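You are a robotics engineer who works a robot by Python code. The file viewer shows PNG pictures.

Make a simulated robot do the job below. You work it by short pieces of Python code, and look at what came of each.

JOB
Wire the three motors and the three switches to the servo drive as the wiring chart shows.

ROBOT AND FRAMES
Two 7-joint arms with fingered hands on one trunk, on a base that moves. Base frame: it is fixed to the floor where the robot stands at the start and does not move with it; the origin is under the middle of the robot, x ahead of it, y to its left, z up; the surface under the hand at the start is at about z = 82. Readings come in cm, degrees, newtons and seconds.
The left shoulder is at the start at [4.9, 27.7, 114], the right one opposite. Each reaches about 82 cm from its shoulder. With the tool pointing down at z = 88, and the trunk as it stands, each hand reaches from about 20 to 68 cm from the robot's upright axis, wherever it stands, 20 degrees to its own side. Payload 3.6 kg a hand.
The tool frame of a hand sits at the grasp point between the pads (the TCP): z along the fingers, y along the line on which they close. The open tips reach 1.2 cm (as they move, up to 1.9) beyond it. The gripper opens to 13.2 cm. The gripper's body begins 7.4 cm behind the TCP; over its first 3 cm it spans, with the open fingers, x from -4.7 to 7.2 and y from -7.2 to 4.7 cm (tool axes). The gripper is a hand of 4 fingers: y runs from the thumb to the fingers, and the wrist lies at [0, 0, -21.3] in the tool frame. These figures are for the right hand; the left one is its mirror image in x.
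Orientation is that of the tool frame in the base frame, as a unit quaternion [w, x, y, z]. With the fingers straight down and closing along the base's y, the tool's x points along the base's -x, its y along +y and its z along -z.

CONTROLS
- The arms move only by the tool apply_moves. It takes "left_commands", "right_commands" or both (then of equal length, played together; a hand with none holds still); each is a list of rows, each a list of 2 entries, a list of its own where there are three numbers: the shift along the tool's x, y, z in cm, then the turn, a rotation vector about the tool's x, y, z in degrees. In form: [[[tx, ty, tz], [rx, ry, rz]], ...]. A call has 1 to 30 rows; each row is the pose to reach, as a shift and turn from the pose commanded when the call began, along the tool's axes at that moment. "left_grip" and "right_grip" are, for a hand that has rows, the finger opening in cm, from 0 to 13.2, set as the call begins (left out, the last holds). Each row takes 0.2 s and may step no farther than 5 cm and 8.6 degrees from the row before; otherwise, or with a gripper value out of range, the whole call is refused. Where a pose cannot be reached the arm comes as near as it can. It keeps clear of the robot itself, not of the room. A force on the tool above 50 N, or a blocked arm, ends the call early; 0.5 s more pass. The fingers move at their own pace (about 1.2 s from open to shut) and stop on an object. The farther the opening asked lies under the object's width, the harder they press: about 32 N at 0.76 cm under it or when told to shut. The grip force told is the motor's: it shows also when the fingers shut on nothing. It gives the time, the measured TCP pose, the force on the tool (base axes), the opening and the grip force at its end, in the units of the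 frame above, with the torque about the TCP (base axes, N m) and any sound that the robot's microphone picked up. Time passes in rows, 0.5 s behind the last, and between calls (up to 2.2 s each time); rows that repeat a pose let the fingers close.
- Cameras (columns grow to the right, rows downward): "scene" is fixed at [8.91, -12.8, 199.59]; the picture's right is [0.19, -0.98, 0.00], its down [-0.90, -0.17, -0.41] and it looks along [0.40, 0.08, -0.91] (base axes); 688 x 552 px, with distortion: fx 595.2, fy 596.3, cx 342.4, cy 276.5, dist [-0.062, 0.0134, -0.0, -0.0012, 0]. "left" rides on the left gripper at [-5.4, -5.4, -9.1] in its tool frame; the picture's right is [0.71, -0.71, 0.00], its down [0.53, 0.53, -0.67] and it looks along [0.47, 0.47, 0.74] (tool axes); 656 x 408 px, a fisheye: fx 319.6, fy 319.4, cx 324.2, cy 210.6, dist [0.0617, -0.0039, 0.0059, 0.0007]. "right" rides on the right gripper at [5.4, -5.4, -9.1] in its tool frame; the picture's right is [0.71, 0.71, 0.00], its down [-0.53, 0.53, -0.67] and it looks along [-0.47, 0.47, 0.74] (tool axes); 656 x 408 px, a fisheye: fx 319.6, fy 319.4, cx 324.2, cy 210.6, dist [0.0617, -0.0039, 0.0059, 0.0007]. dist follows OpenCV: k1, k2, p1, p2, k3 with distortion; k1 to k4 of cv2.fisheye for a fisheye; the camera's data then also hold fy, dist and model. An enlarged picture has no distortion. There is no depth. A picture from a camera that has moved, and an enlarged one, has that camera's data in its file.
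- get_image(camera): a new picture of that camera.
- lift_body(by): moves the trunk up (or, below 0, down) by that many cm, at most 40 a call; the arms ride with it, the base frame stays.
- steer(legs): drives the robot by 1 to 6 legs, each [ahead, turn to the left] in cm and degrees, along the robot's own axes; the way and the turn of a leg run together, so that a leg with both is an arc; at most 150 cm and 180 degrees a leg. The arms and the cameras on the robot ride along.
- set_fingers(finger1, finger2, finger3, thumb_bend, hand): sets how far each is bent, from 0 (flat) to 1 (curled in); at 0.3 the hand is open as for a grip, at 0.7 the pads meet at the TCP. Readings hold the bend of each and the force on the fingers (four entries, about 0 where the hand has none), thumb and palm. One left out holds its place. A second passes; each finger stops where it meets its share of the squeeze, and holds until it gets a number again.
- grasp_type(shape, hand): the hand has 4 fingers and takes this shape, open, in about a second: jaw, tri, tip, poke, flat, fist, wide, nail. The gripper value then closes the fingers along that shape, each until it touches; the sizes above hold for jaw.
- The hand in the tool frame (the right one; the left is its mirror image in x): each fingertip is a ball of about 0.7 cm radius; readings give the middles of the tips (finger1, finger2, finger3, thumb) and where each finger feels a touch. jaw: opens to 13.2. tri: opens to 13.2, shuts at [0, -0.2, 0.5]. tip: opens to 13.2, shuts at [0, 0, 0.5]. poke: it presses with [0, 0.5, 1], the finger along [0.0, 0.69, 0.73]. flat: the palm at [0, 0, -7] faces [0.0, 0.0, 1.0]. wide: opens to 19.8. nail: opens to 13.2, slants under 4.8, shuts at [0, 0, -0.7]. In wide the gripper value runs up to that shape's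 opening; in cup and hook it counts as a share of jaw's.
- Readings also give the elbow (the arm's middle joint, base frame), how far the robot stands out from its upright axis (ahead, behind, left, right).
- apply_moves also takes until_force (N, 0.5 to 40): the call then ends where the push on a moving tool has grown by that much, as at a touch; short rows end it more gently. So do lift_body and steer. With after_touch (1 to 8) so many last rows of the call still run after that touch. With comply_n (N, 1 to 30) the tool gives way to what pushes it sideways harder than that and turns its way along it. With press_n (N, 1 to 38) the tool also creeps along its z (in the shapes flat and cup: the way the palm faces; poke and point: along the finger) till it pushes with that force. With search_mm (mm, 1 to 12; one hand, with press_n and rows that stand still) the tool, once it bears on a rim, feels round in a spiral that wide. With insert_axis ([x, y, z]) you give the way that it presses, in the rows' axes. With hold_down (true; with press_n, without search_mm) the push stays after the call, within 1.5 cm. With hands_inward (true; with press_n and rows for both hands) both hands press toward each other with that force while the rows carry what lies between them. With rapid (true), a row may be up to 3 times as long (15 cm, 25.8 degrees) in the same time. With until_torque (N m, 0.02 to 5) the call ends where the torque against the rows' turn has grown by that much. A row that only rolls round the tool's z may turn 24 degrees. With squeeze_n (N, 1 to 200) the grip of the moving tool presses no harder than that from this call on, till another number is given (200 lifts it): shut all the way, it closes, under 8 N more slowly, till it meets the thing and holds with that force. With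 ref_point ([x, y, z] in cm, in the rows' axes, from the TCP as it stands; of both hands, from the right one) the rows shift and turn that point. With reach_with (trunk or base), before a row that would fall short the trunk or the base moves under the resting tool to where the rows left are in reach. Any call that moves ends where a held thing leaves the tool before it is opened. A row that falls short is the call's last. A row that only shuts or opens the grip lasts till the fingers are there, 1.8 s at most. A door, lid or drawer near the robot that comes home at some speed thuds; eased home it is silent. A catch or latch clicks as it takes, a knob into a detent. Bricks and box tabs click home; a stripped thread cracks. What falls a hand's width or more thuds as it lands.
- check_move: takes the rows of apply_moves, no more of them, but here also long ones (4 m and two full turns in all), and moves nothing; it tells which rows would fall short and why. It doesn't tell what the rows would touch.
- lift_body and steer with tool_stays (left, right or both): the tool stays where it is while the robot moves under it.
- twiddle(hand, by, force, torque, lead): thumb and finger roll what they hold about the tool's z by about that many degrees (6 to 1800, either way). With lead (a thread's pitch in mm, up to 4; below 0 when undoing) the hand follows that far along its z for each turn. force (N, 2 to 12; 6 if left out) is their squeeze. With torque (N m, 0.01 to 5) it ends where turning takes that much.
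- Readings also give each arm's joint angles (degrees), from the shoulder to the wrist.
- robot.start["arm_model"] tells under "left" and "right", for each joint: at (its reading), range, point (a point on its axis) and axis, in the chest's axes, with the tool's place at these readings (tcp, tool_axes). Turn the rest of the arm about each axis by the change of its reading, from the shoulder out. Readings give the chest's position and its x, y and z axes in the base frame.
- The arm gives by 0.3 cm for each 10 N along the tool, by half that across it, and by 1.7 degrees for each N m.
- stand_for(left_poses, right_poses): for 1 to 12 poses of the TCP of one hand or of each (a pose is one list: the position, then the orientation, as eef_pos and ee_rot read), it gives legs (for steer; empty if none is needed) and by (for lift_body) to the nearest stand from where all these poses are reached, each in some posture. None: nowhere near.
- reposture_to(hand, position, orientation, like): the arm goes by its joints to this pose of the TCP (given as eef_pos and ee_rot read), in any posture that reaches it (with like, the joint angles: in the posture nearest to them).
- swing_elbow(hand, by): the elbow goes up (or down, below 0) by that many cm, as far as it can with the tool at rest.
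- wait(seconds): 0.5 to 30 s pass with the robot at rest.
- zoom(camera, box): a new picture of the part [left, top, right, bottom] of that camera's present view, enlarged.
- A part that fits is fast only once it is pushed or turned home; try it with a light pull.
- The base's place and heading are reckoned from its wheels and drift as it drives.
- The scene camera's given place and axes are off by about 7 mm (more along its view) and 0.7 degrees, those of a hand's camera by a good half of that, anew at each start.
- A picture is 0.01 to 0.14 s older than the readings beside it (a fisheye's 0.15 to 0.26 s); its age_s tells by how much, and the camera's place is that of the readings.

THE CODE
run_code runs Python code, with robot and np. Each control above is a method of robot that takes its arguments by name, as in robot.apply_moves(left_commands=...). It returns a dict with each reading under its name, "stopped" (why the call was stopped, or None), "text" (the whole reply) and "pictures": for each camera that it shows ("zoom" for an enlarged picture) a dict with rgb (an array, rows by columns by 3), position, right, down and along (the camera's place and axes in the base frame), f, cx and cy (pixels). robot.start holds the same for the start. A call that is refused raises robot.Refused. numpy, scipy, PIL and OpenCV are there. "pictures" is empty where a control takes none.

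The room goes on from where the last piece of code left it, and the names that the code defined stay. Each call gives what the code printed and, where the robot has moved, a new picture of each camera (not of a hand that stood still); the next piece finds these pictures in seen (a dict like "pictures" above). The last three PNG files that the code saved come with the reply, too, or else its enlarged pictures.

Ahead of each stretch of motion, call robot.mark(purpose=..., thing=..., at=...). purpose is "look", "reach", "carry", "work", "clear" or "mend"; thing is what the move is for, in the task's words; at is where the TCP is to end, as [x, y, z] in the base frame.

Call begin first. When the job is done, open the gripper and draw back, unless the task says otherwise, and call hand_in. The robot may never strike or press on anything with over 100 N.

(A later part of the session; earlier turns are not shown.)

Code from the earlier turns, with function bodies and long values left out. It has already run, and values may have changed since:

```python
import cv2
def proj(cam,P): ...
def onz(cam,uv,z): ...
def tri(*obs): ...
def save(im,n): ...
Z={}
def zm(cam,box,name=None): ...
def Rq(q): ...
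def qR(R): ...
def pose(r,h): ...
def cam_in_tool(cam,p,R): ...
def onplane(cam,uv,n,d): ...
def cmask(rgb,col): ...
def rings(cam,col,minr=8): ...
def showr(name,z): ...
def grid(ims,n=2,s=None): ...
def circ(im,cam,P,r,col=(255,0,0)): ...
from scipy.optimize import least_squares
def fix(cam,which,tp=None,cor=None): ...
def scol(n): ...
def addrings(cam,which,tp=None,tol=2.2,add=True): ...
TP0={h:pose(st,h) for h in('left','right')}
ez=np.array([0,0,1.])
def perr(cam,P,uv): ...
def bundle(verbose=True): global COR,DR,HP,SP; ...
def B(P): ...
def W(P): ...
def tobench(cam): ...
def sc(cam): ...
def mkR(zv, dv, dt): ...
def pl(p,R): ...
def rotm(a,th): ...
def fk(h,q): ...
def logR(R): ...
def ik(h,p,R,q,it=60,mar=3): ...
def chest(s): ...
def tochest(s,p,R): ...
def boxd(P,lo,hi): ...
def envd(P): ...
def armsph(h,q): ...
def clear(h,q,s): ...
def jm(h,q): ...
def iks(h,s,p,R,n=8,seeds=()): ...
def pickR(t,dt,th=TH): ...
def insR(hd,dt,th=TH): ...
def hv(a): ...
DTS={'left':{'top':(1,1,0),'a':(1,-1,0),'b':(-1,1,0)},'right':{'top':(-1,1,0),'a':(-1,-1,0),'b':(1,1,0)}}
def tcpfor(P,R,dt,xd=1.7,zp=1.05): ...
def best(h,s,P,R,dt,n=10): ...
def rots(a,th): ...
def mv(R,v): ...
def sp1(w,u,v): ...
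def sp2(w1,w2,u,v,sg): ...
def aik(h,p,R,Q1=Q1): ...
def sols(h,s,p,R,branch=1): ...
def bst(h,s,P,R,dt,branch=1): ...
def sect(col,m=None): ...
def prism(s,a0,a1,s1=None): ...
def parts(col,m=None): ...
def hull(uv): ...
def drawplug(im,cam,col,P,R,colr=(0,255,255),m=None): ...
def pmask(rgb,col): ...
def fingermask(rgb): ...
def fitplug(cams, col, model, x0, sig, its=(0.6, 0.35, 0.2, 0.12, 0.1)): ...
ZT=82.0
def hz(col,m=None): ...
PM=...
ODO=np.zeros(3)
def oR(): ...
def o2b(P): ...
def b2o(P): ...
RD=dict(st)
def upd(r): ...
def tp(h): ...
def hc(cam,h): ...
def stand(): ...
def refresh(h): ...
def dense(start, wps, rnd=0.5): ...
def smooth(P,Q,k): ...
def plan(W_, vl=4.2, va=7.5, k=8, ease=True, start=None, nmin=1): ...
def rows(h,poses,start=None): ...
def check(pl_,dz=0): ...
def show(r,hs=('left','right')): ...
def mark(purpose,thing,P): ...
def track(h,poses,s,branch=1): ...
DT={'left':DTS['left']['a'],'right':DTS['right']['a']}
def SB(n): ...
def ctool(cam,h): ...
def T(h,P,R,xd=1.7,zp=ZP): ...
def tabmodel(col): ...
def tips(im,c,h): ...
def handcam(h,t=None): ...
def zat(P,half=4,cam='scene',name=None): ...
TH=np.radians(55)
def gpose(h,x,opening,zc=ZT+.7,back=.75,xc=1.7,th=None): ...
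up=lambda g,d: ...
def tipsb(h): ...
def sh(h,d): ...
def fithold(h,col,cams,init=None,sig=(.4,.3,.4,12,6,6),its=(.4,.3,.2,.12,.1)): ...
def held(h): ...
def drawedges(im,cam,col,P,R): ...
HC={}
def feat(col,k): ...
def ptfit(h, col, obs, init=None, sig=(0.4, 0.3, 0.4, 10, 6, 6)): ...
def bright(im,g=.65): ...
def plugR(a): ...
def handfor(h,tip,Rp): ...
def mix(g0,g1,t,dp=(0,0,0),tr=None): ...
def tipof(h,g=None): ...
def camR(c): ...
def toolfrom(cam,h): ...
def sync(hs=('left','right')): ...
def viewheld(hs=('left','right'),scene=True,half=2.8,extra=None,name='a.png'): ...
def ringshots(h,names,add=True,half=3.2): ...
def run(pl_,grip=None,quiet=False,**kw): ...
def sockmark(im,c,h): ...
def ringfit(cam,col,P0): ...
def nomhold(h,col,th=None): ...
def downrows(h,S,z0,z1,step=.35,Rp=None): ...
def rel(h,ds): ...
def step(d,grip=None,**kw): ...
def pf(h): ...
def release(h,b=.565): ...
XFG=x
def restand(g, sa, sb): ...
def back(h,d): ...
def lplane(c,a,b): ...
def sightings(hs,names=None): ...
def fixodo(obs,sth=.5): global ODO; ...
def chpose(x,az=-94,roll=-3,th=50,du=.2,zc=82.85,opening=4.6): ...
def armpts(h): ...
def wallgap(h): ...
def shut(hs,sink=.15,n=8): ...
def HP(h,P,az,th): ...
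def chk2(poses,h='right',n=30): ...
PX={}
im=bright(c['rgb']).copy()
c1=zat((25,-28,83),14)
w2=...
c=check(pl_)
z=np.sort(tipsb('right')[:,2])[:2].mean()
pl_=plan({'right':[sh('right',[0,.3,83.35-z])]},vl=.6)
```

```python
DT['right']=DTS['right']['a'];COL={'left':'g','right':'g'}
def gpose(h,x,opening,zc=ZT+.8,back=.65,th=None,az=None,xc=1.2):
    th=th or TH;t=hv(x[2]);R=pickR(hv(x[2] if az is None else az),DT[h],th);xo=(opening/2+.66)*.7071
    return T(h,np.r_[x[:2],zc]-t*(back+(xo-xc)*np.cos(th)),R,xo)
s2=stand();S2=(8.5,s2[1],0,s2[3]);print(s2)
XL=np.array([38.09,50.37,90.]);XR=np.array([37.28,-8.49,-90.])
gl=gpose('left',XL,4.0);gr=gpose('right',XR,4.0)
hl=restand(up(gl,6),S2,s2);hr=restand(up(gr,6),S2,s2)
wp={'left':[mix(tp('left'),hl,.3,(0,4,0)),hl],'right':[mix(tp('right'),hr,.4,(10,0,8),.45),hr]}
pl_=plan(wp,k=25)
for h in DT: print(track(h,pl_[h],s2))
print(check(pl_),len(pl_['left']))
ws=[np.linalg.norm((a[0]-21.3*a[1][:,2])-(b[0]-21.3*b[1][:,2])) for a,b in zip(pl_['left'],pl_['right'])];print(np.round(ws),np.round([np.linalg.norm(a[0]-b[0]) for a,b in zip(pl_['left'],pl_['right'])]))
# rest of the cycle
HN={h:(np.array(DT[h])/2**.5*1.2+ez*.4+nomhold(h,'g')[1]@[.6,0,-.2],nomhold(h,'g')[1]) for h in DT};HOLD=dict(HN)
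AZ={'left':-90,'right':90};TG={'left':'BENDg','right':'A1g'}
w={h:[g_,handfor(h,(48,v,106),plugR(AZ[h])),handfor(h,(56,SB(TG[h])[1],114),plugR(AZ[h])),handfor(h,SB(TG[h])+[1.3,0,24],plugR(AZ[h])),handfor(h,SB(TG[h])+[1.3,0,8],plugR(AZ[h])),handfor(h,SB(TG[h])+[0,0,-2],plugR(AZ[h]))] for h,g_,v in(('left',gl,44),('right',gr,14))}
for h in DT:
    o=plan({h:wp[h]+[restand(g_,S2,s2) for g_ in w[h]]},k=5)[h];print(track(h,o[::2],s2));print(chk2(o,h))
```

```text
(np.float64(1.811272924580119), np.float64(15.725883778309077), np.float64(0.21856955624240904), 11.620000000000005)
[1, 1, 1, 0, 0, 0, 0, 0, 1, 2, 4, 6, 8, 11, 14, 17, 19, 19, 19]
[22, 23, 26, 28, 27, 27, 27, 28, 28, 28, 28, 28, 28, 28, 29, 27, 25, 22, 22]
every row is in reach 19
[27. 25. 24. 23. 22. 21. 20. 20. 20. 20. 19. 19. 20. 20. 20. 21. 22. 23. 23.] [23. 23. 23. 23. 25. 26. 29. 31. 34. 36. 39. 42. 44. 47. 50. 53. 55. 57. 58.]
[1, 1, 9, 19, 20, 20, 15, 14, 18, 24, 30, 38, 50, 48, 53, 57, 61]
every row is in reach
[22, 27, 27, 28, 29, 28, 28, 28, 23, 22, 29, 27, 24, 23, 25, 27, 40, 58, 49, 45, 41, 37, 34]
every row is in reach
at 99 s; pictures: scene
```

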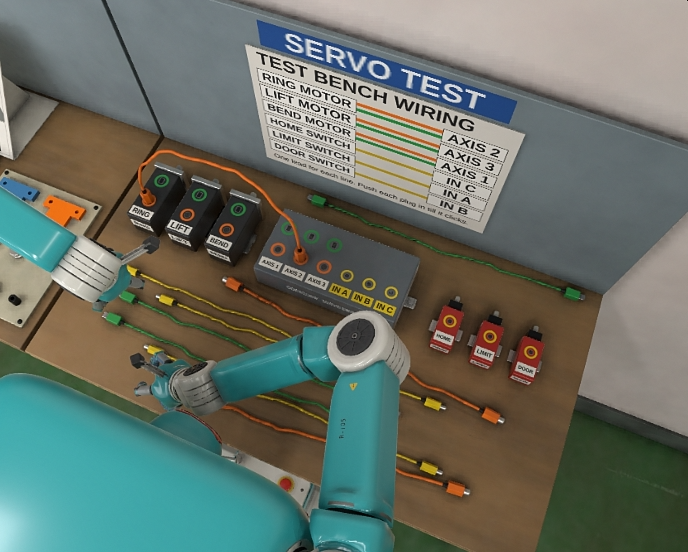

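```python
mark('reach','green lead (second lane)',up(gl,6)[0])
r=run(pl_,grip={'left':4.0,'right':4.0})
r=upd(robot.steer(legs=[[6.7,0]]));print(r['stopped'],r.get('heard'),RD['t']);sync();print(stand())
def aim(h,col,x0,scene=False,its=(1,.6,.35,.2,.1)):
    cams=[zat((*x0[:2],83),4,h)]+([zat((*x0[:2],83),4)] if scene else [])
    x,k,e,sd=fitplug(cams,col,tabmodel(col),x0,np.array([.6,.6,2]),its=its);print(h,'aim',x,'d',x-x0,k,round(e,3),sd)
    return x,[tips(drawplug(bright(c['rgb']),c,col,*tabmodel(col)(x0)[:2]),c,h) for c in cams]
ims=[]
for h,x0 in(('left',XL),('right',XR)):
    x,im=aim(h,'g',x0);c=zat((*x0[:2],85),5);ims+=[tips(drawplug(c['rgb'].copy(),c,'g',*tabmodel('g')(x0)[:2]),c,h)]+im
save(grid(ims),'a.png')
```

```text
left t 103.4 tcp [31.16 50.18 90.51] F [ 0.36 -1.66  0.2 ] w 4.05 ff [0.1, 0.1, 0.0, 0.0, 0.0, 0.0] q [89, 34, -127, 119, -100, 95, 62] err [-0.11  0.07 -0.12] [0.06 0.11 0.46]
right t 103.4 tcp [30.89 -8.09 90.46] F [ 0.13  0.34 -0.2 ] w 4.04 ff [0.1, 0.0, 0.1, 0.0, 0.1, 0.0] q [93, 15, -122, 109, -85, 95, 64] err [ 0.21 -0.08 -0.16] [-0.15 -0.04  0.07]
None None 104.9
(np.float64(8.777603003386453), np.float64(15.582199286737685), np.float64(-0.28143044375759096), 11.319999999999993)
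left aim [37.76 50.01 89.04] d [-0.33 -0.36 -0.96] 13 0.002 [0.01 0.04 0.84]
right aim [ 36.68  -8.98 -90.96] d [-0.6  -0.49 -0.96] 15 0.005 [0.01 0.04 0.72]
at 105 s; pictures: scene, right, left, a.png
```

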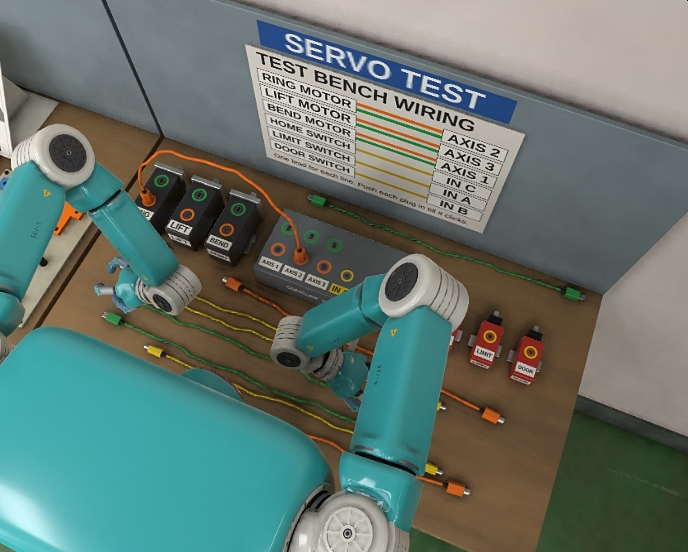

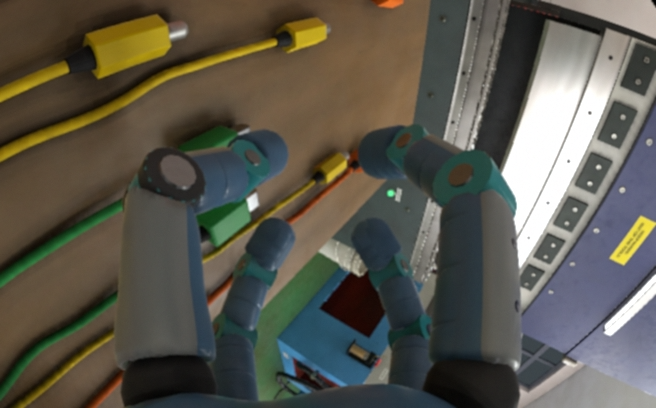

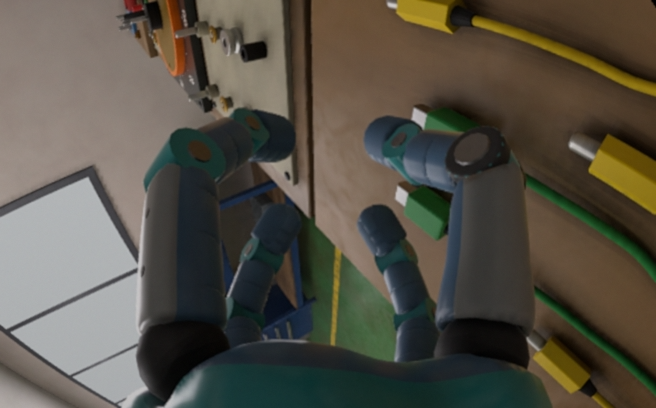

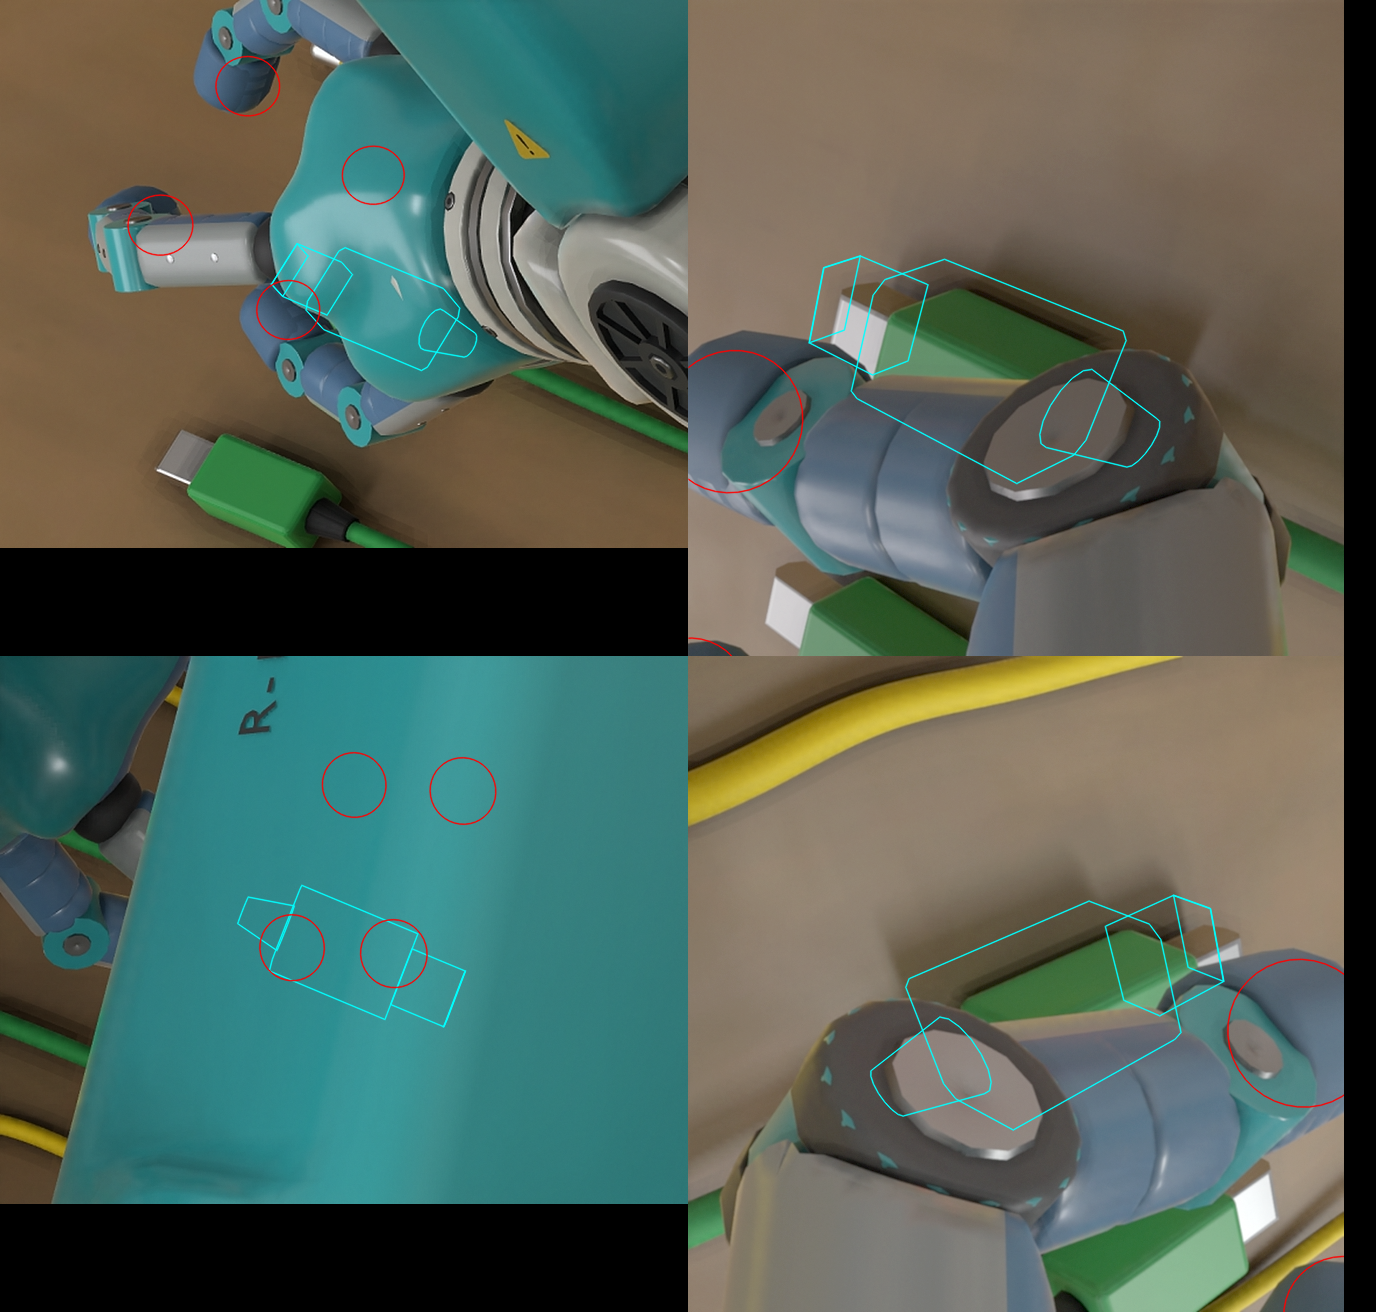

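```python
def plugodo(items,apply=True,sth=.5):
    global ODO
    ob=[]
    for h,key,col in items:
        x0=PX[key];c=zat((*x0[:2],83),3.5,h)
        def model(x): return np.array([x[0],x[1],ZT+hz(col)+x[3]]),rotm(ez,np.radians(x[2])),None
        x,k,e,sd=fitplug([c],col,model,[*x0,0],np.array([1,1,3,.02]),its=(1,.6,.35,.2,.1));d=np.r_[x[:2],82.8]-c['position'];d/=np.linalg.norm(d)
        print(h,key,x[:3]-x0,k,round(e,3),'dir',d)
        if k>=12 and e<.04: ob.append((b2o(np.r_[x[:2],82.8]),W(np.r_[x0[:2],82.8]),W(d),h))
    O0=ODO.copy()
    def f(x):
        r=[]
        for P,Q,d,h in ob:
            dz=x[3 if h=='left' else 4];r+=list(((rotm(ez,np.radians(x[2]))@P)[:2]+x[:2]+dz*d[:2]/-d[2]-Q[:2])/.06)
        return np.r_[r,(x[2]-O0[2])/sth,(x[:2]-O0[:2])/2,x[3:]/.2]
    s=least_squares(f,np.r_[ODO,0,0],loss='soft_l1');print('ODO',s.x,'res',(s.fun[:-5]*.06).round(2))
    if apply: ODO=s.x[:3]
plugodo([('left',('Y1',0),'y'),('left',('Y2',0),'y'),('left',('Y3',0),'y'),('right',('Y1',1),'y'),('right',('Y2',1),'y'),('right',('Y3',1),'y')])
ims=[]
for h,x0 in(('left',XL),('right',XR)):
    x,im=aim(h,'g',x0,its=(.4,.2,.1));ims+=im
save(grid(ims),'a.png');print(tp('left')[0],tp('right')[0],stand())
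```

```text
left ('Y1', 0) [-0.25 -0.21 -2.11] 20 0.008 dir [-0.1   0.61 -0.79]
left ('Y2', 0) [-0.39 -0.25 -0.82] 45 0.015 dir [-0.34 -0.03 -0.94]
left ('Y3', 0) [-2.21 -0.48 -1.91] 45 0.03 dir [-0.78 -0.18 -0.6 ]
right ('Y1', 1) [-0.52 -0.51 -0.14] 40 0.014 dir [-0.13 -0.37 -0.92]
right ('Y2', 1) [-0.62 -0.67 -0.5 ] 31 0.027 dir [-0.18 -0.77 -0.61]
right ('Y3', 1) [-0.74 -0.58 -1.25] 31 0.023 dir [-0.55 -0.69 -0.46]
ODO [ 0.63  0.37 -0.41 -0.52 -0.16] res [-0.   -0.21  0.11  0.15 -1.2   0.29  0.   -0.03 -0.03 -0.05  0.04  0.01]
left aim [38.   50.4  89.08] d [-0.09  0.03 -0.92] 13 0.002 [0.01 0.04 0.83]
right aim [ 37.2   -8.59 -90.65] d [-0.08 -0.1  -0.65] 15 0.006 [0.01 0.04 0.72]
[38.01 50.41 90.62] [38.06 -7.77 90.69] (np.float64(9.180932375381468), np.float64(15.838048358374172), np.float64(-0.0090628708477265), 11.319999999999993)
at 105 s; pictures: a.png
```

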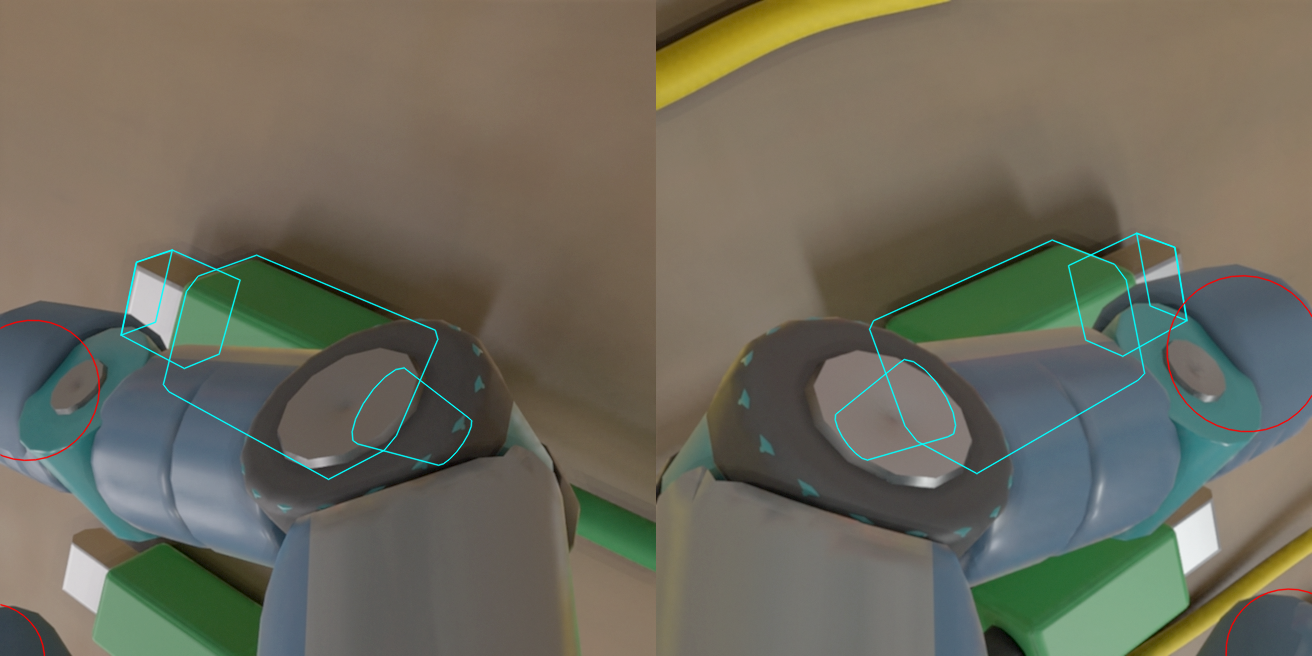

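```python
def descend(X,col,opening,th=None,az=None,back=.65,over=.1,zc=ZT+.8):
    G={h:gpose(h,X[h],opening,th=th,back=back,az=(az or {}).get(h),zc=zc) for h in X}
    pl_=plan({h:[up(G[h],3),up(G[h],-over)] for h in X},vl=.62,k=5)
    r=run(pl_,until_force=4)
    ims=[]
    for h in X:
        tb=tipsb(h);lo=tb[np.argsort(tb[:,2])[:2]];x,im=aim(h,col,X[h],its=(.5,.3,.15,.1));ims+=im;t=hv(x[2]);m=lo.mean(0)-np.r_[x[:2],0]
        print(h,'tips z',lo[:,2],'along',round(m@t,2),'lateral',round(m@np.cross(ez,t),2));X[h]=x
    save(grid(ims),'a.png');return X
mark('reach','plugs of the green lead',gl[0])
X=descend({'left':np.array([38.05,50.38,89.6]),'right':np.array([37.25,-8.55,-90.3])},'g',4.0)
```

```text
left_touch [None, None, [4.4, -0.42, -0.33], [0.63, -5.14, -3.14]]
right_touch [None, None, [-4.41, -0.3, -0.33], [-0.4, -2.75, 1.22]]
left t 108.0 tcp [38.08 50.17 84.44] F [-0.75  0.66  1.6 ] w 4.06 ff [0.0, 0.0, 1.1, 0.0, 1.2, 0.0] q [81, 28, -129, 110, -105, 93, 61] err [ 0.03  0.16 -0.09] [ 0.32 -0.13  0.27]
right t 108.0 tcp [37.17 -8.03 84.55] F [-0.54  0.6   4.2 ] w 4.06 ff [0.1, 0.0, 2.5, 0.0, 1.2, 0.0] q [85, 11, -126, 100, -89, 92, 64] err [-0.08  0.15  0.02] [-0.13  0.03 -0.12]
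left aim [37.77 51.13 87.88] d [-0.28  0.75 -1.72] 5 0.014 [0.03 0.04 1.98]
left tips z [82.58 82.61] along -1.6 lateral -0.33
right aim [ 37.49  -7.98 -90.41] d [ 0.24  0.57 -0.11] 16 0.015 [0.02 0.03 1.22]
right tips z [82.76 82.76] along -0.6 lateral -0.33
at 108 s; pictures: scene, right, left, a.png
```

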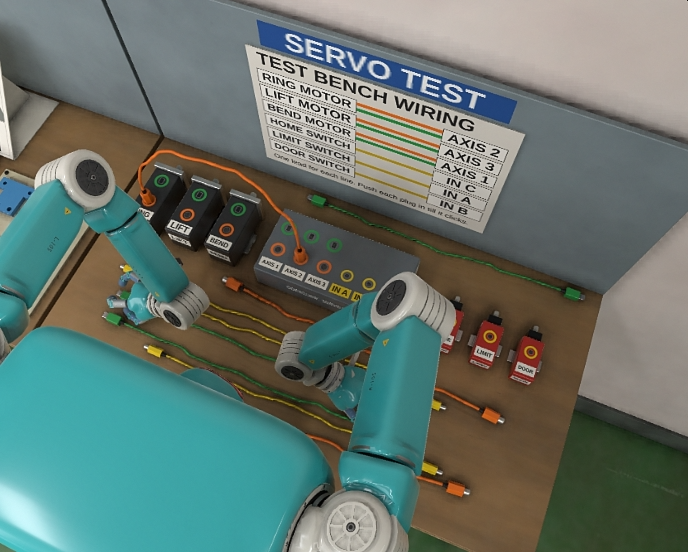

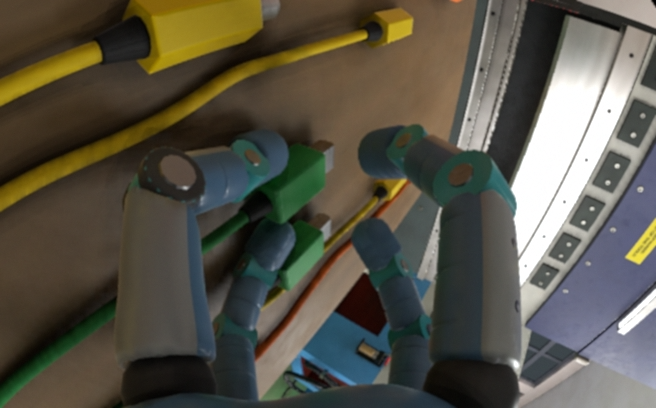

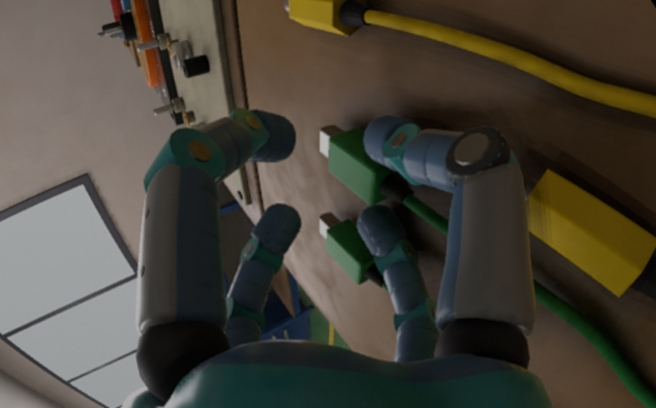

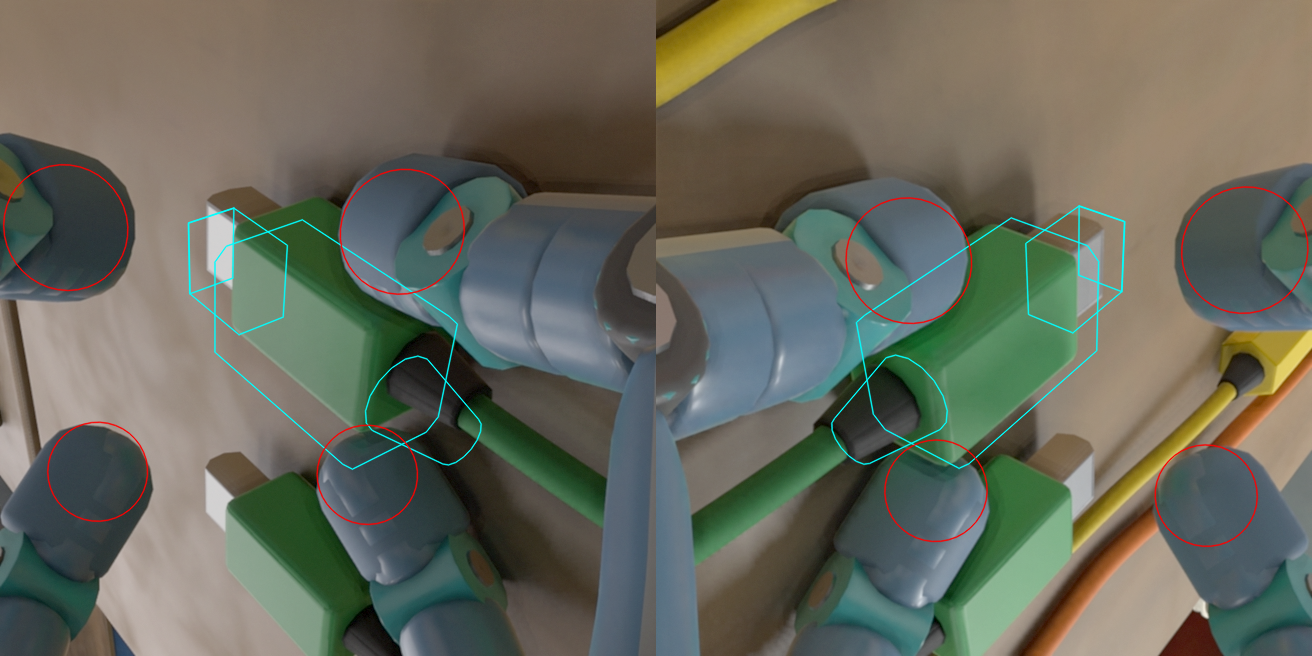

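```python
shut(['left','right'],sink=.15,n=8)
for h in DT: HOLD[h]=nomhold(h,'g');print(tipsb(h))
viewheld(scene=False)
```

```text
left_mean force [-0.25, -0.22, 0.72]
right_mean force [0.11, 0.27, 1.81]
left t 110.0 tcp [37.99 50.1  84.24] F [ 0.14 -0.17  2.  ] w 1.82 ff [0.0, 0.0, 18.2, 0.1, 18.0, 0.0]
right t 110.0 tcp [37.08 -8.22 84.3 ] F [-0.46 -0.71  5.3 ] w 1.9 ff [0.1, 0.0, 27.0, 0.1, 25.5, 0.0]
left [[-0.54, -0.02, 0.46], [-0.04, 0.51, 0.5], [1.78, -0.03, 0.35], [0.12, -1.78, 0.37]] [None, None, [1.62, -0.26, 0.59], [0.19, -1.47, 0.32]]
right [[0.33, 0.03, 0.36], [0.08, 0.42, 0.48], [-1.78, 0.03, 0.45], [-0.05, -1.67, 0.31]] [None, None, [-1.63, -0.33, 0.65], [-0.18, -1.54, 0.27]]
[[38.38 50.68 84.28]
 [37.66 50.73 84.28]
 [36.75 49.66 82.99]
 [39.16 49.63 82.93]]
[[37.29 -8.67 84.31]
 [36.84 -8.82 84.32]
 [35.8  -7.88 83.03]
 [38.23 -7.8  83.12]]
at 110 s; pictures: scene, right, left, a.png
```

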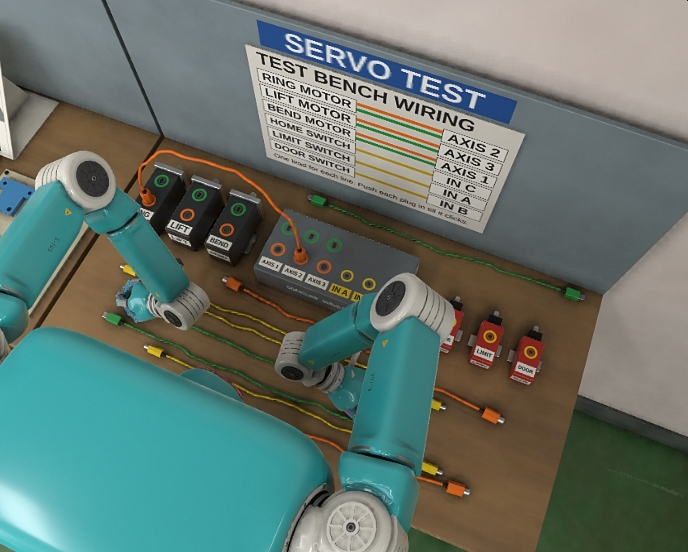

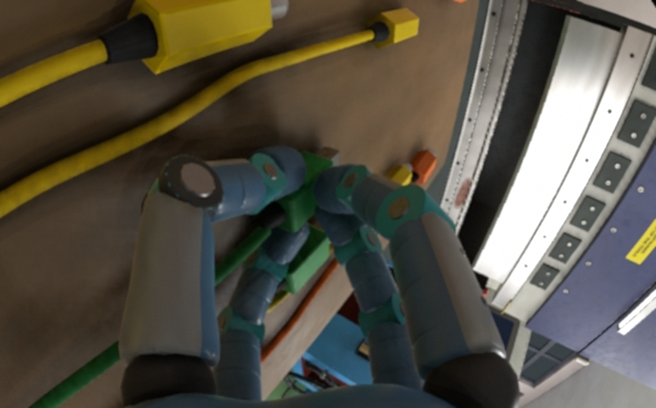

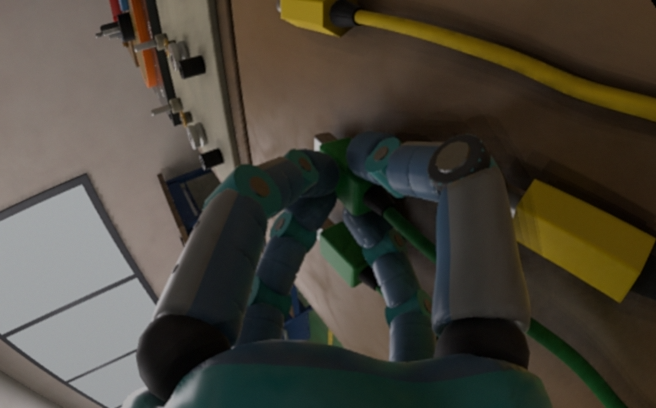

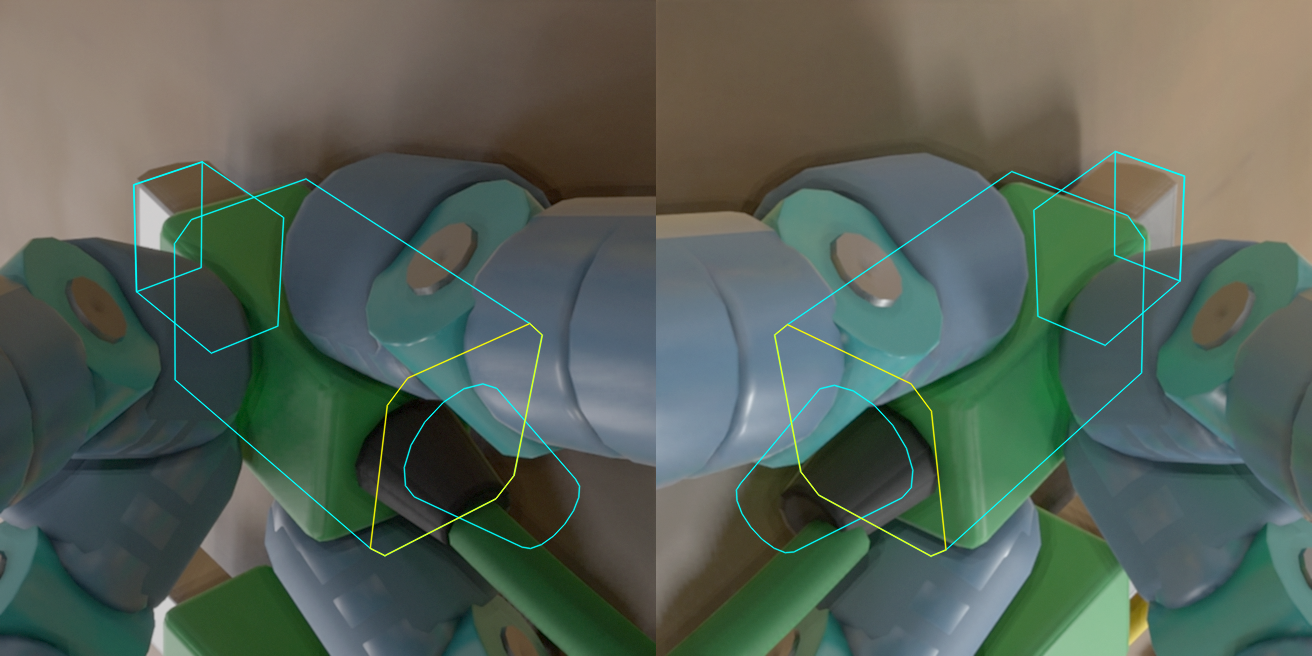

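```python
c1=tobench(fix(Z['lp1'],'left',TP0['left']));c2=sc(Z['plL']);c3=sc(Z['plR']);
def model(x):
    m=dict(PM['g']);m['L']=x[3];m['w']=x[4];m['t']=x[5]
    return np.array([x[0],x[1],ZT+x[5]+x[6]]),rotm(ez,np.radians(x[2])),m
ims=[]
for cams,x0 in(([c1,c2],[38.1,50.4,90]),([c2],[32.7,50.5,90]),([c3],[32.8,-8.4,-90])):
    x,n,e,sd=fitplug(cams,'g',model,[*x0,2.85,.92,.8,0],np.array([1,1,5,.3,.2,.2,.2]));print(x,n,e,sd)
x=np.array([38.1,50.4,90,2.8,.95,.72,0]);x,n,e,sd=fitplug([c1],'g',model,x,np.array([1,1,5,.3,.2,.2,.01]));print(x,n,e,sd)
P,R,m=model(x);im=drawplug(bright(c1['rgb']),c1,'g',P,R,m=m)[400:620,110:370];save(cv2.resize(im,None,fx=3,fy=3,interpolation=cv2.INTER_CUBIC),'a.png')
c=zat((32.7,50.5,83),3,'left');save(bright(c['rgb']),'b.png')
c=zat((75.46,-36.16,83),3);save(drawplug(bright(c['rgb']),c,'g',*tabmodel('g')(XFG)[:2]),'c.png')
```

```text
[38.1  50.32 89.42  2.71  0.87  0.85 -0.04] 64 0.014199005015847605 [0.01 0.02 0.45 0.04 0.01 0.03 0.04]
[32.68 50.44 90.65  2.67  0.87  0.93 -0.  ] 35 0.01236297244312237 [0.04 0.11 0.59 0.06 0.01 0.06 0.2 ]
[ 32.85  -8.32 -88.93   2.87   0.9    0.81   0.  ] 33 0.01633147479297523 [0.05 0.05 0.54 0.09 0.04 0.19 0.2 ]
[38.11 50.28 89.07  2.65  0.86  0.86 -0.  ] 33 0.009175852233624136 [0.01 0.03 0.57 0.05 0.01 0.04 0.01]
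at 110 s; pictures: a.png, b.png, c.png
```

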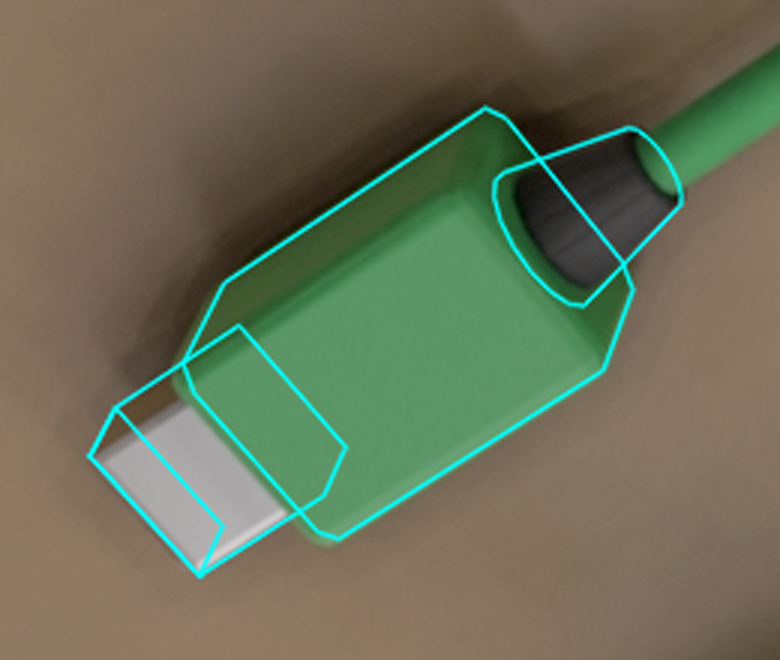

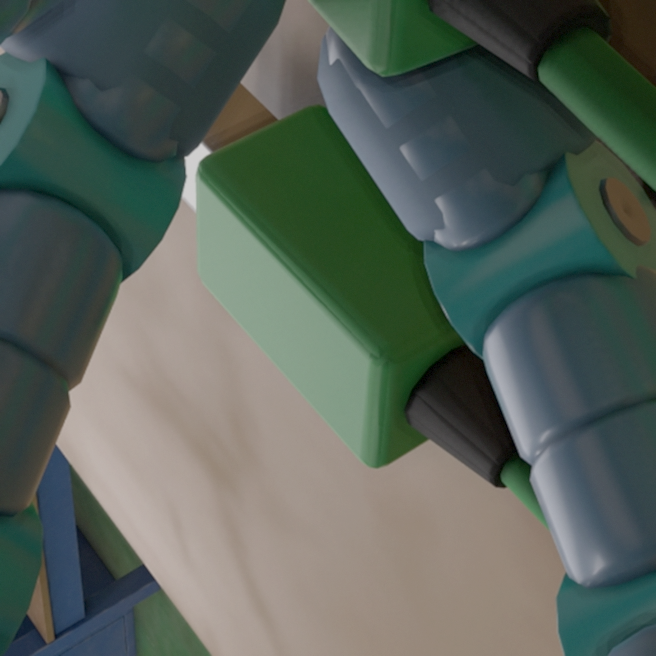

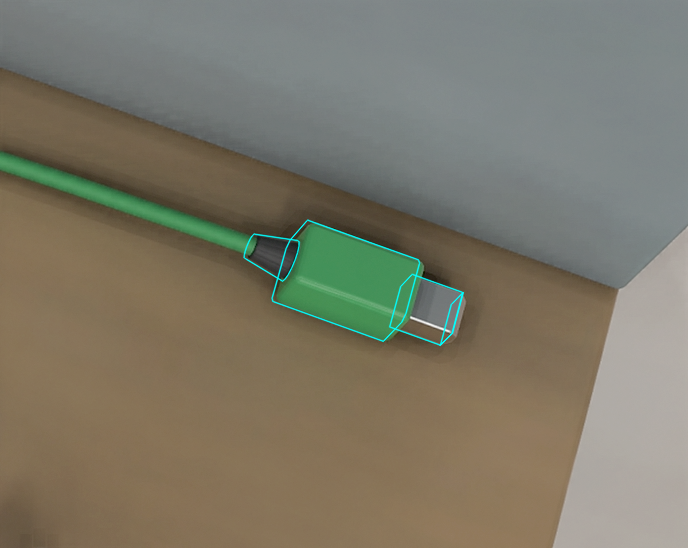

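```python
PM['g']=dict(L=2.85,w=.86,t=.86,pl=1.27,pw=.58,pt=.38,rl=1.05)
_feat=feat
def feat(col,k):
    if k[0]=='c': return np.array([1.38,.78,.78])*[1 if s=='+' else -1 for s in k[1:]]
    if k[0]=='q': return np.array([2.6,.57,.37])*[1,*[1 if s=='+' else -1 for s in k[1:]]]
    return _feat(col,k)
def HT(h,P,az=None): return handfor(h,P,plugR(AZ[h] if az is None else az))
wp={}
for h,sg,v1,v2,v3 in(('left',-1,46,42,40),('right',1,9,16,19)):
    g1=HT(h,(46,v1,103));wp[h]=[sh(h,[0,sg*.6,4]),mix(tp(h),g1,1,tr=.65),HT(h,(55,v2,114)),HT(h,(64.5,v3,112))]
pl_=plan(wp,k=16);print(len(pl_['left']),[round(np.linalg.norm(a[0]-b[0])) for a,b in zip(pl_['left'],pl_['right'])])
for h in DT: print(track(h,pl_[h],stand()))
c=check(pl_);print(c)
if c.startswith('every'):
    mark('carry','green lead to BEND motor and AXIS 1',wp['left'][-1][0]);r=run(pl_)
    viewheld()
```

```text
18 [58, 56, 54, 52, 50, 48, 46, 44, 42, 40, 37, 35, 33, 30, 28, 26, 25, 24]
[19, 21, 19, 16, 13, 12, 12, 13, 15, 19, 24, 30, 36, 43, 48, 46, 45, 44]
[21, 24, 26, 29, 27, 26, 25, 26, 27, 28, 31, 35, 40, 46, 53, 58, 56, 55]
every row is in reach
left_touch [None, None, [1.45, -0.25, 0.46], [0.19, -1.51, 0.43]]
right_touch [None, None, [-1.64, -0.3, 0.54], [-0.23, -1.54, 0.36]]
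left t 114.2 tcp [ 64.82  41.31 114.93] F [-0.51 -0.01  0.9 ] w 1.77 ff [0.0, 0.0, 25.9, 0.0, 26.1, 0.0] q [96, 62, -94, 68, -36, 74, -30] err [ 0.29 -0.27  0.1 ] [-0.33  0.19  0.18]
right t 114.2 tcp [ 64.68  17.38 115.09] F [ 0.13  0.34 -0.2 ] w 1.88 ff [0.0, 0.1, 25.6, 0.0, 25.7, 0.1] q [94, 31, -72, 63, -61, 68, 2] err [ 0.11 -0.1   0.19] [ 0.26 -0.06 -0.17]
at 115 s; pictures: scene, right, left, a.png
```

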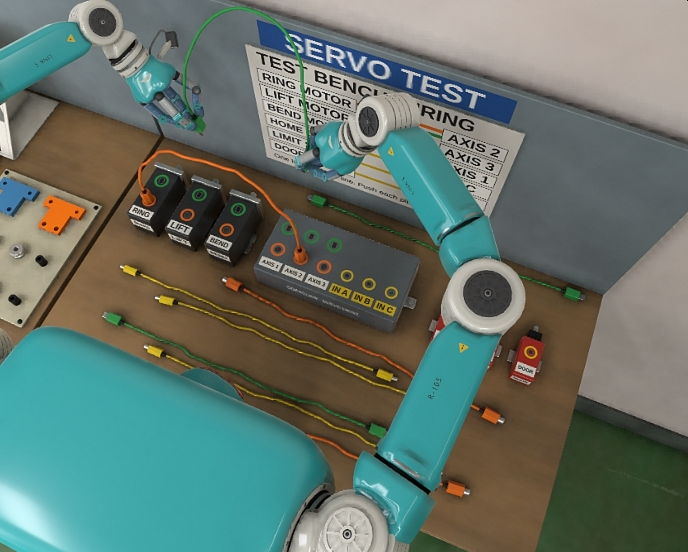

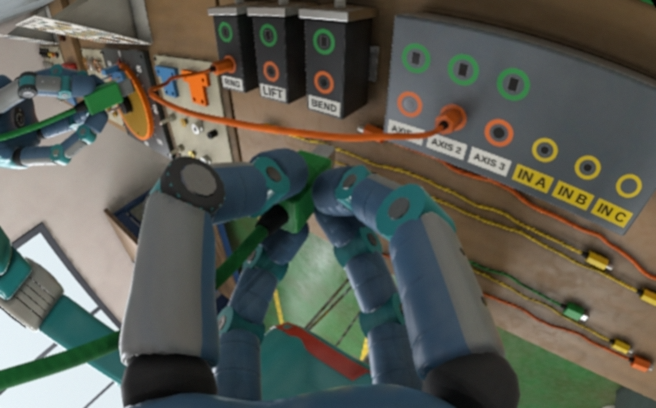

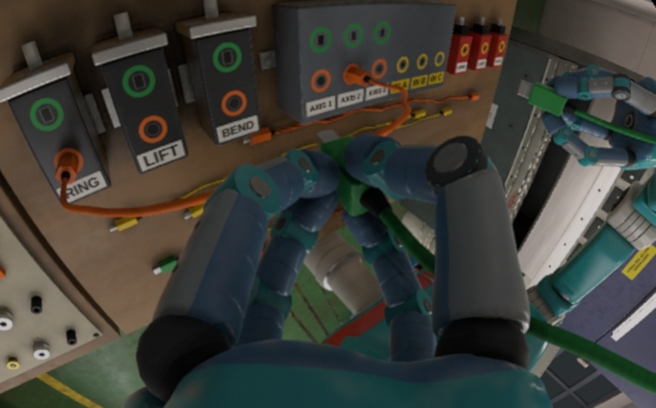

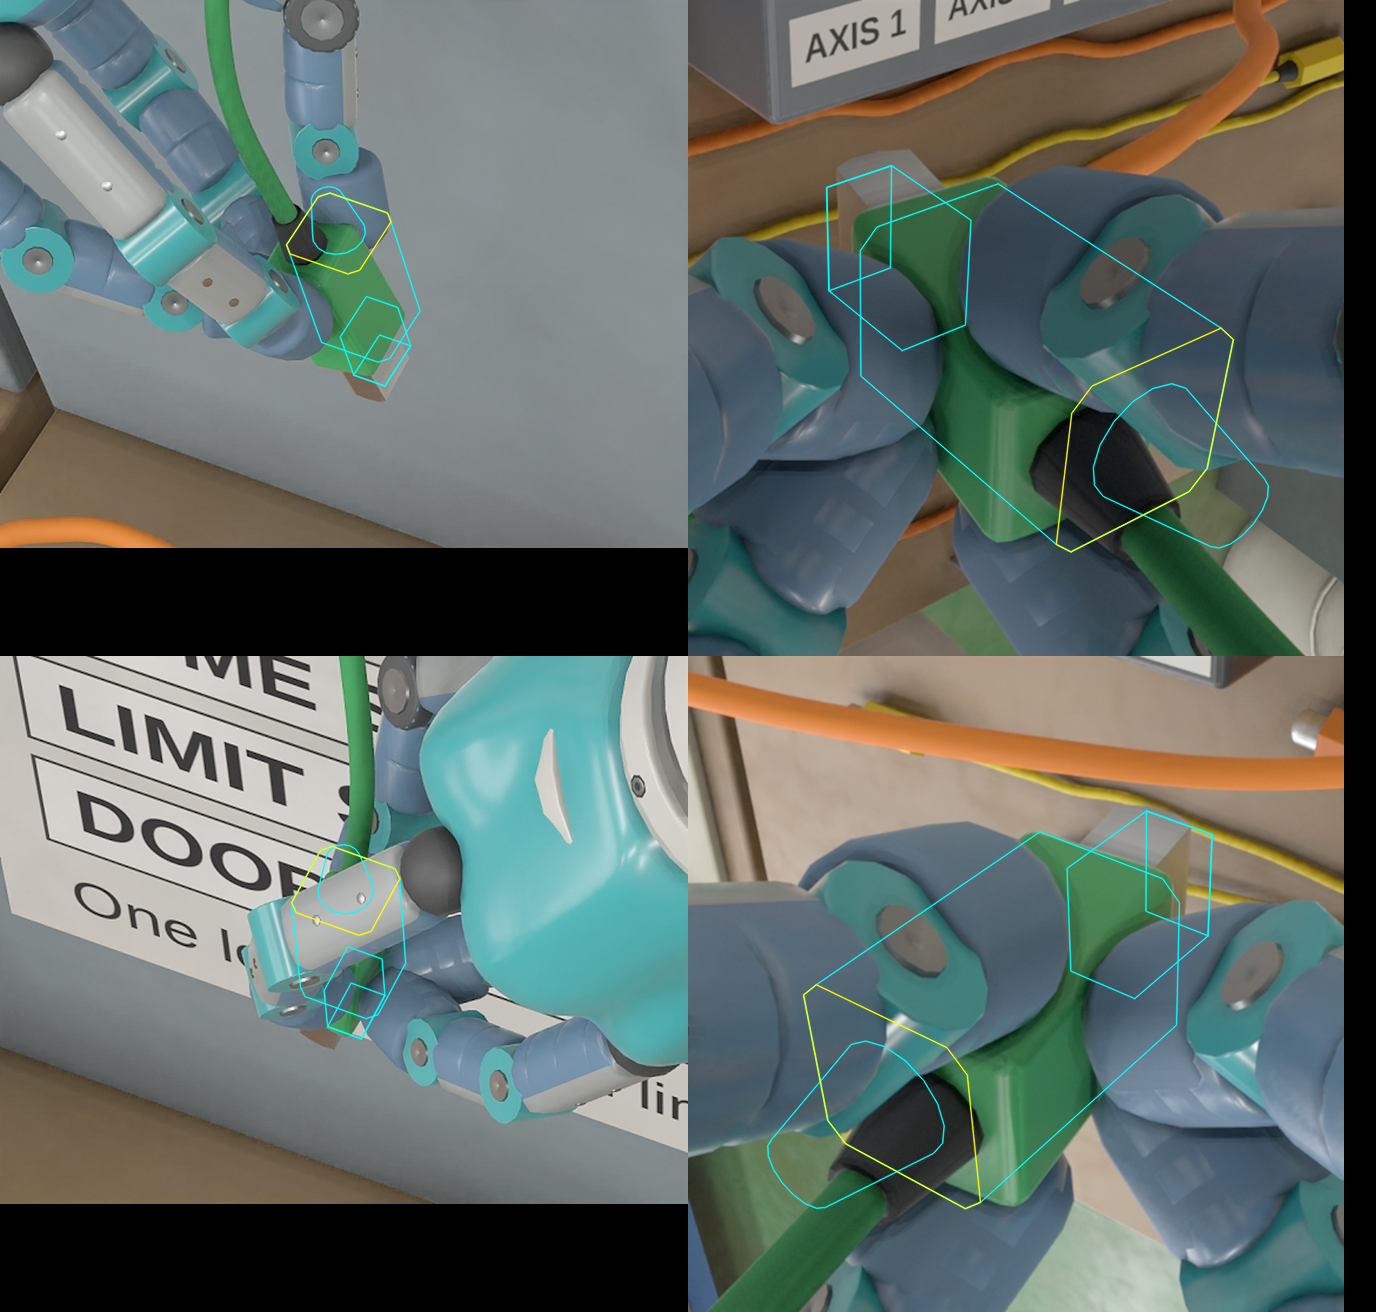

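```python
SIGG=(.5,.08,.4,4,12,4)
c1,c2=HC['left']
HOLD['left']=ptfit('left','g',[(c2,'c+-+',(172,217),.05),(c2,'c--+',(304,397),.05),(c2,'c-++',(305,535),.05),(c2,'c+--',(300,181),.07),(c2,'q-+',(154,168),.06),(c2,'rel',(464,530),.08),(c1,'rel',(287,215),.25),(c1,'tip',(381,388),.25)],sig=SIGG)
c1,c2=HC['right']
HOLD['right']=ptfit('right','g',[(c2,'c+++',(480,224),.05),(c2,'c-++',(317,410),.05),(c2,'c--+',(329,544),.05),(c2,'c++-',(342,181),.07),(c2,'q++',(499,172),.06),(c2,'rel',(172,539),.08)],sig=SIGG)
ob=sightings(['left','right']);fixodo(ob)
OT={'left':'right','right':'left'};ims=[]
for h in DT:
    Pp,Rp=held(h);print(h,Pp,Rp[:,0],Rp[:,1])
    for c in(zat(Pp,2.8,h),zat(Pp,3.2,OT[h]),zat(Pp,4)): ims.append(drawedges(bright(c['rgb']),c,'g',Pp,Rp))
save(grid(ims,3,.75),'a.png')
```

```text
left fit [ 0.29  0.05  0.04 -2.12 10.01 -1.48] sd [0.07 0.06 0.06 1.89 0.93 1.09] res [0.08, 0.04, 0.04, 0.15, 0.02, 0.05, 0.39, 0.51]
right fit [ 0.12 -0.05  0.07  0.79  7.5   0.97] sd [0.08 0.07 0.07 1.94 0.98 1.18] res [0.03, 0.03, 0.04, 0.09, 0.04, 0.08]
left A1o [ 0.23 -0.25  0.  ] 1.48 90
left A3o [ 0.28 -0.21  0.  ] 1.479 90
left A1g [ 0.22 -0.21  0.  ] 1.598 91
left A2g [ 0.25 -0.2   0.  ] 1.599 91
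left A3g [ 0.27 -0.19  0.  ] 1.597 91
left INA [ 0.29 -0.2   0.  ] 1.295 90
left INB [ 0.3  -0.17  0.  ] 1.294 88
left INC [ 0.31 -0.16  0.  ] 1.294 90
left LIFTo [ 0.26 -0.18  0.  ] 1.491 90
left BENDo [ 0.25 -0.19  0.  ] 1.487 90
left RINGg [ 0.19 -0.18  0.  ] 1.598 91
left LIFTg [ 0.23 -0.16  0.  ] 1.607 91
left BENDg [ 0.23 -0.17  0.  ] 1.605 91
left HOME [0.4  0.02 0.  ] 1.277 89
left LIMIT [0.42 0.08 0.  ] 1.275 82
left DOOR [0.45 0.17 0.  ] 1.27 74
right A3o [ 0.28 -0.05  0.  ] 1.474 90
right A1g [ 0.3  -0.05  0.  ] 1.595 91
right A2g [ 0.3  -0.06  0.  ] 1.599 91
right A3g [ 0.29 -0.06  0.  ] 1.601 91
right INA [ 0.25 -0.07  0.  ] 1.296 90
right INB [ 0.23 -0.07  0.  ] 1.298 90
right INC [ 0.21 -0.09  0.  ] 1.297 90
right BENDo [ 0.42 -0.06  0.  ] 1.443 89
right RINGg [ 0.47 -0.11  0.  ] 1.602 90
right LIFTg [ 0.45 -0.07  0.  ] 1.599 91
right BENDg [ 0.4  -0.07  0.  ] 1.602 91
ODO [ 0.36  0.58 -0.44] res [-0.1  -0.12 -0.05 -0.09 -0.1  -0.08 -0.07 -0.08 -0.05 -0.08 -0.04 -0.08 -0.02 -0.06 -0.01 -0.05 -0.04 -0.07 -0.06 -0.07 -0.11 -0.05 -0.07 -0.04 -0.07 -0.05
  0.1   0.11  0.13  0.17  0.18  0.25 -0.02  0.06  0.02  0.06  0.01  0.05 -0.    0.05 -0.05  0.05 -0.07  0.05 -0.1   0.04  0.13  0.02  0.18 -0.04  0.17  0.
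  0.11  0.02]
left [ 64.43  39.94 114.45] [ 0.03 -0.18 -0.98] [-1.   -0.04 -0.02]
right [ 64.26  18.95 114.77] [ 0.02  0.13 -0.99] [ 1.   -0.02  0.02]
at 115 s; pictures: a.png
```

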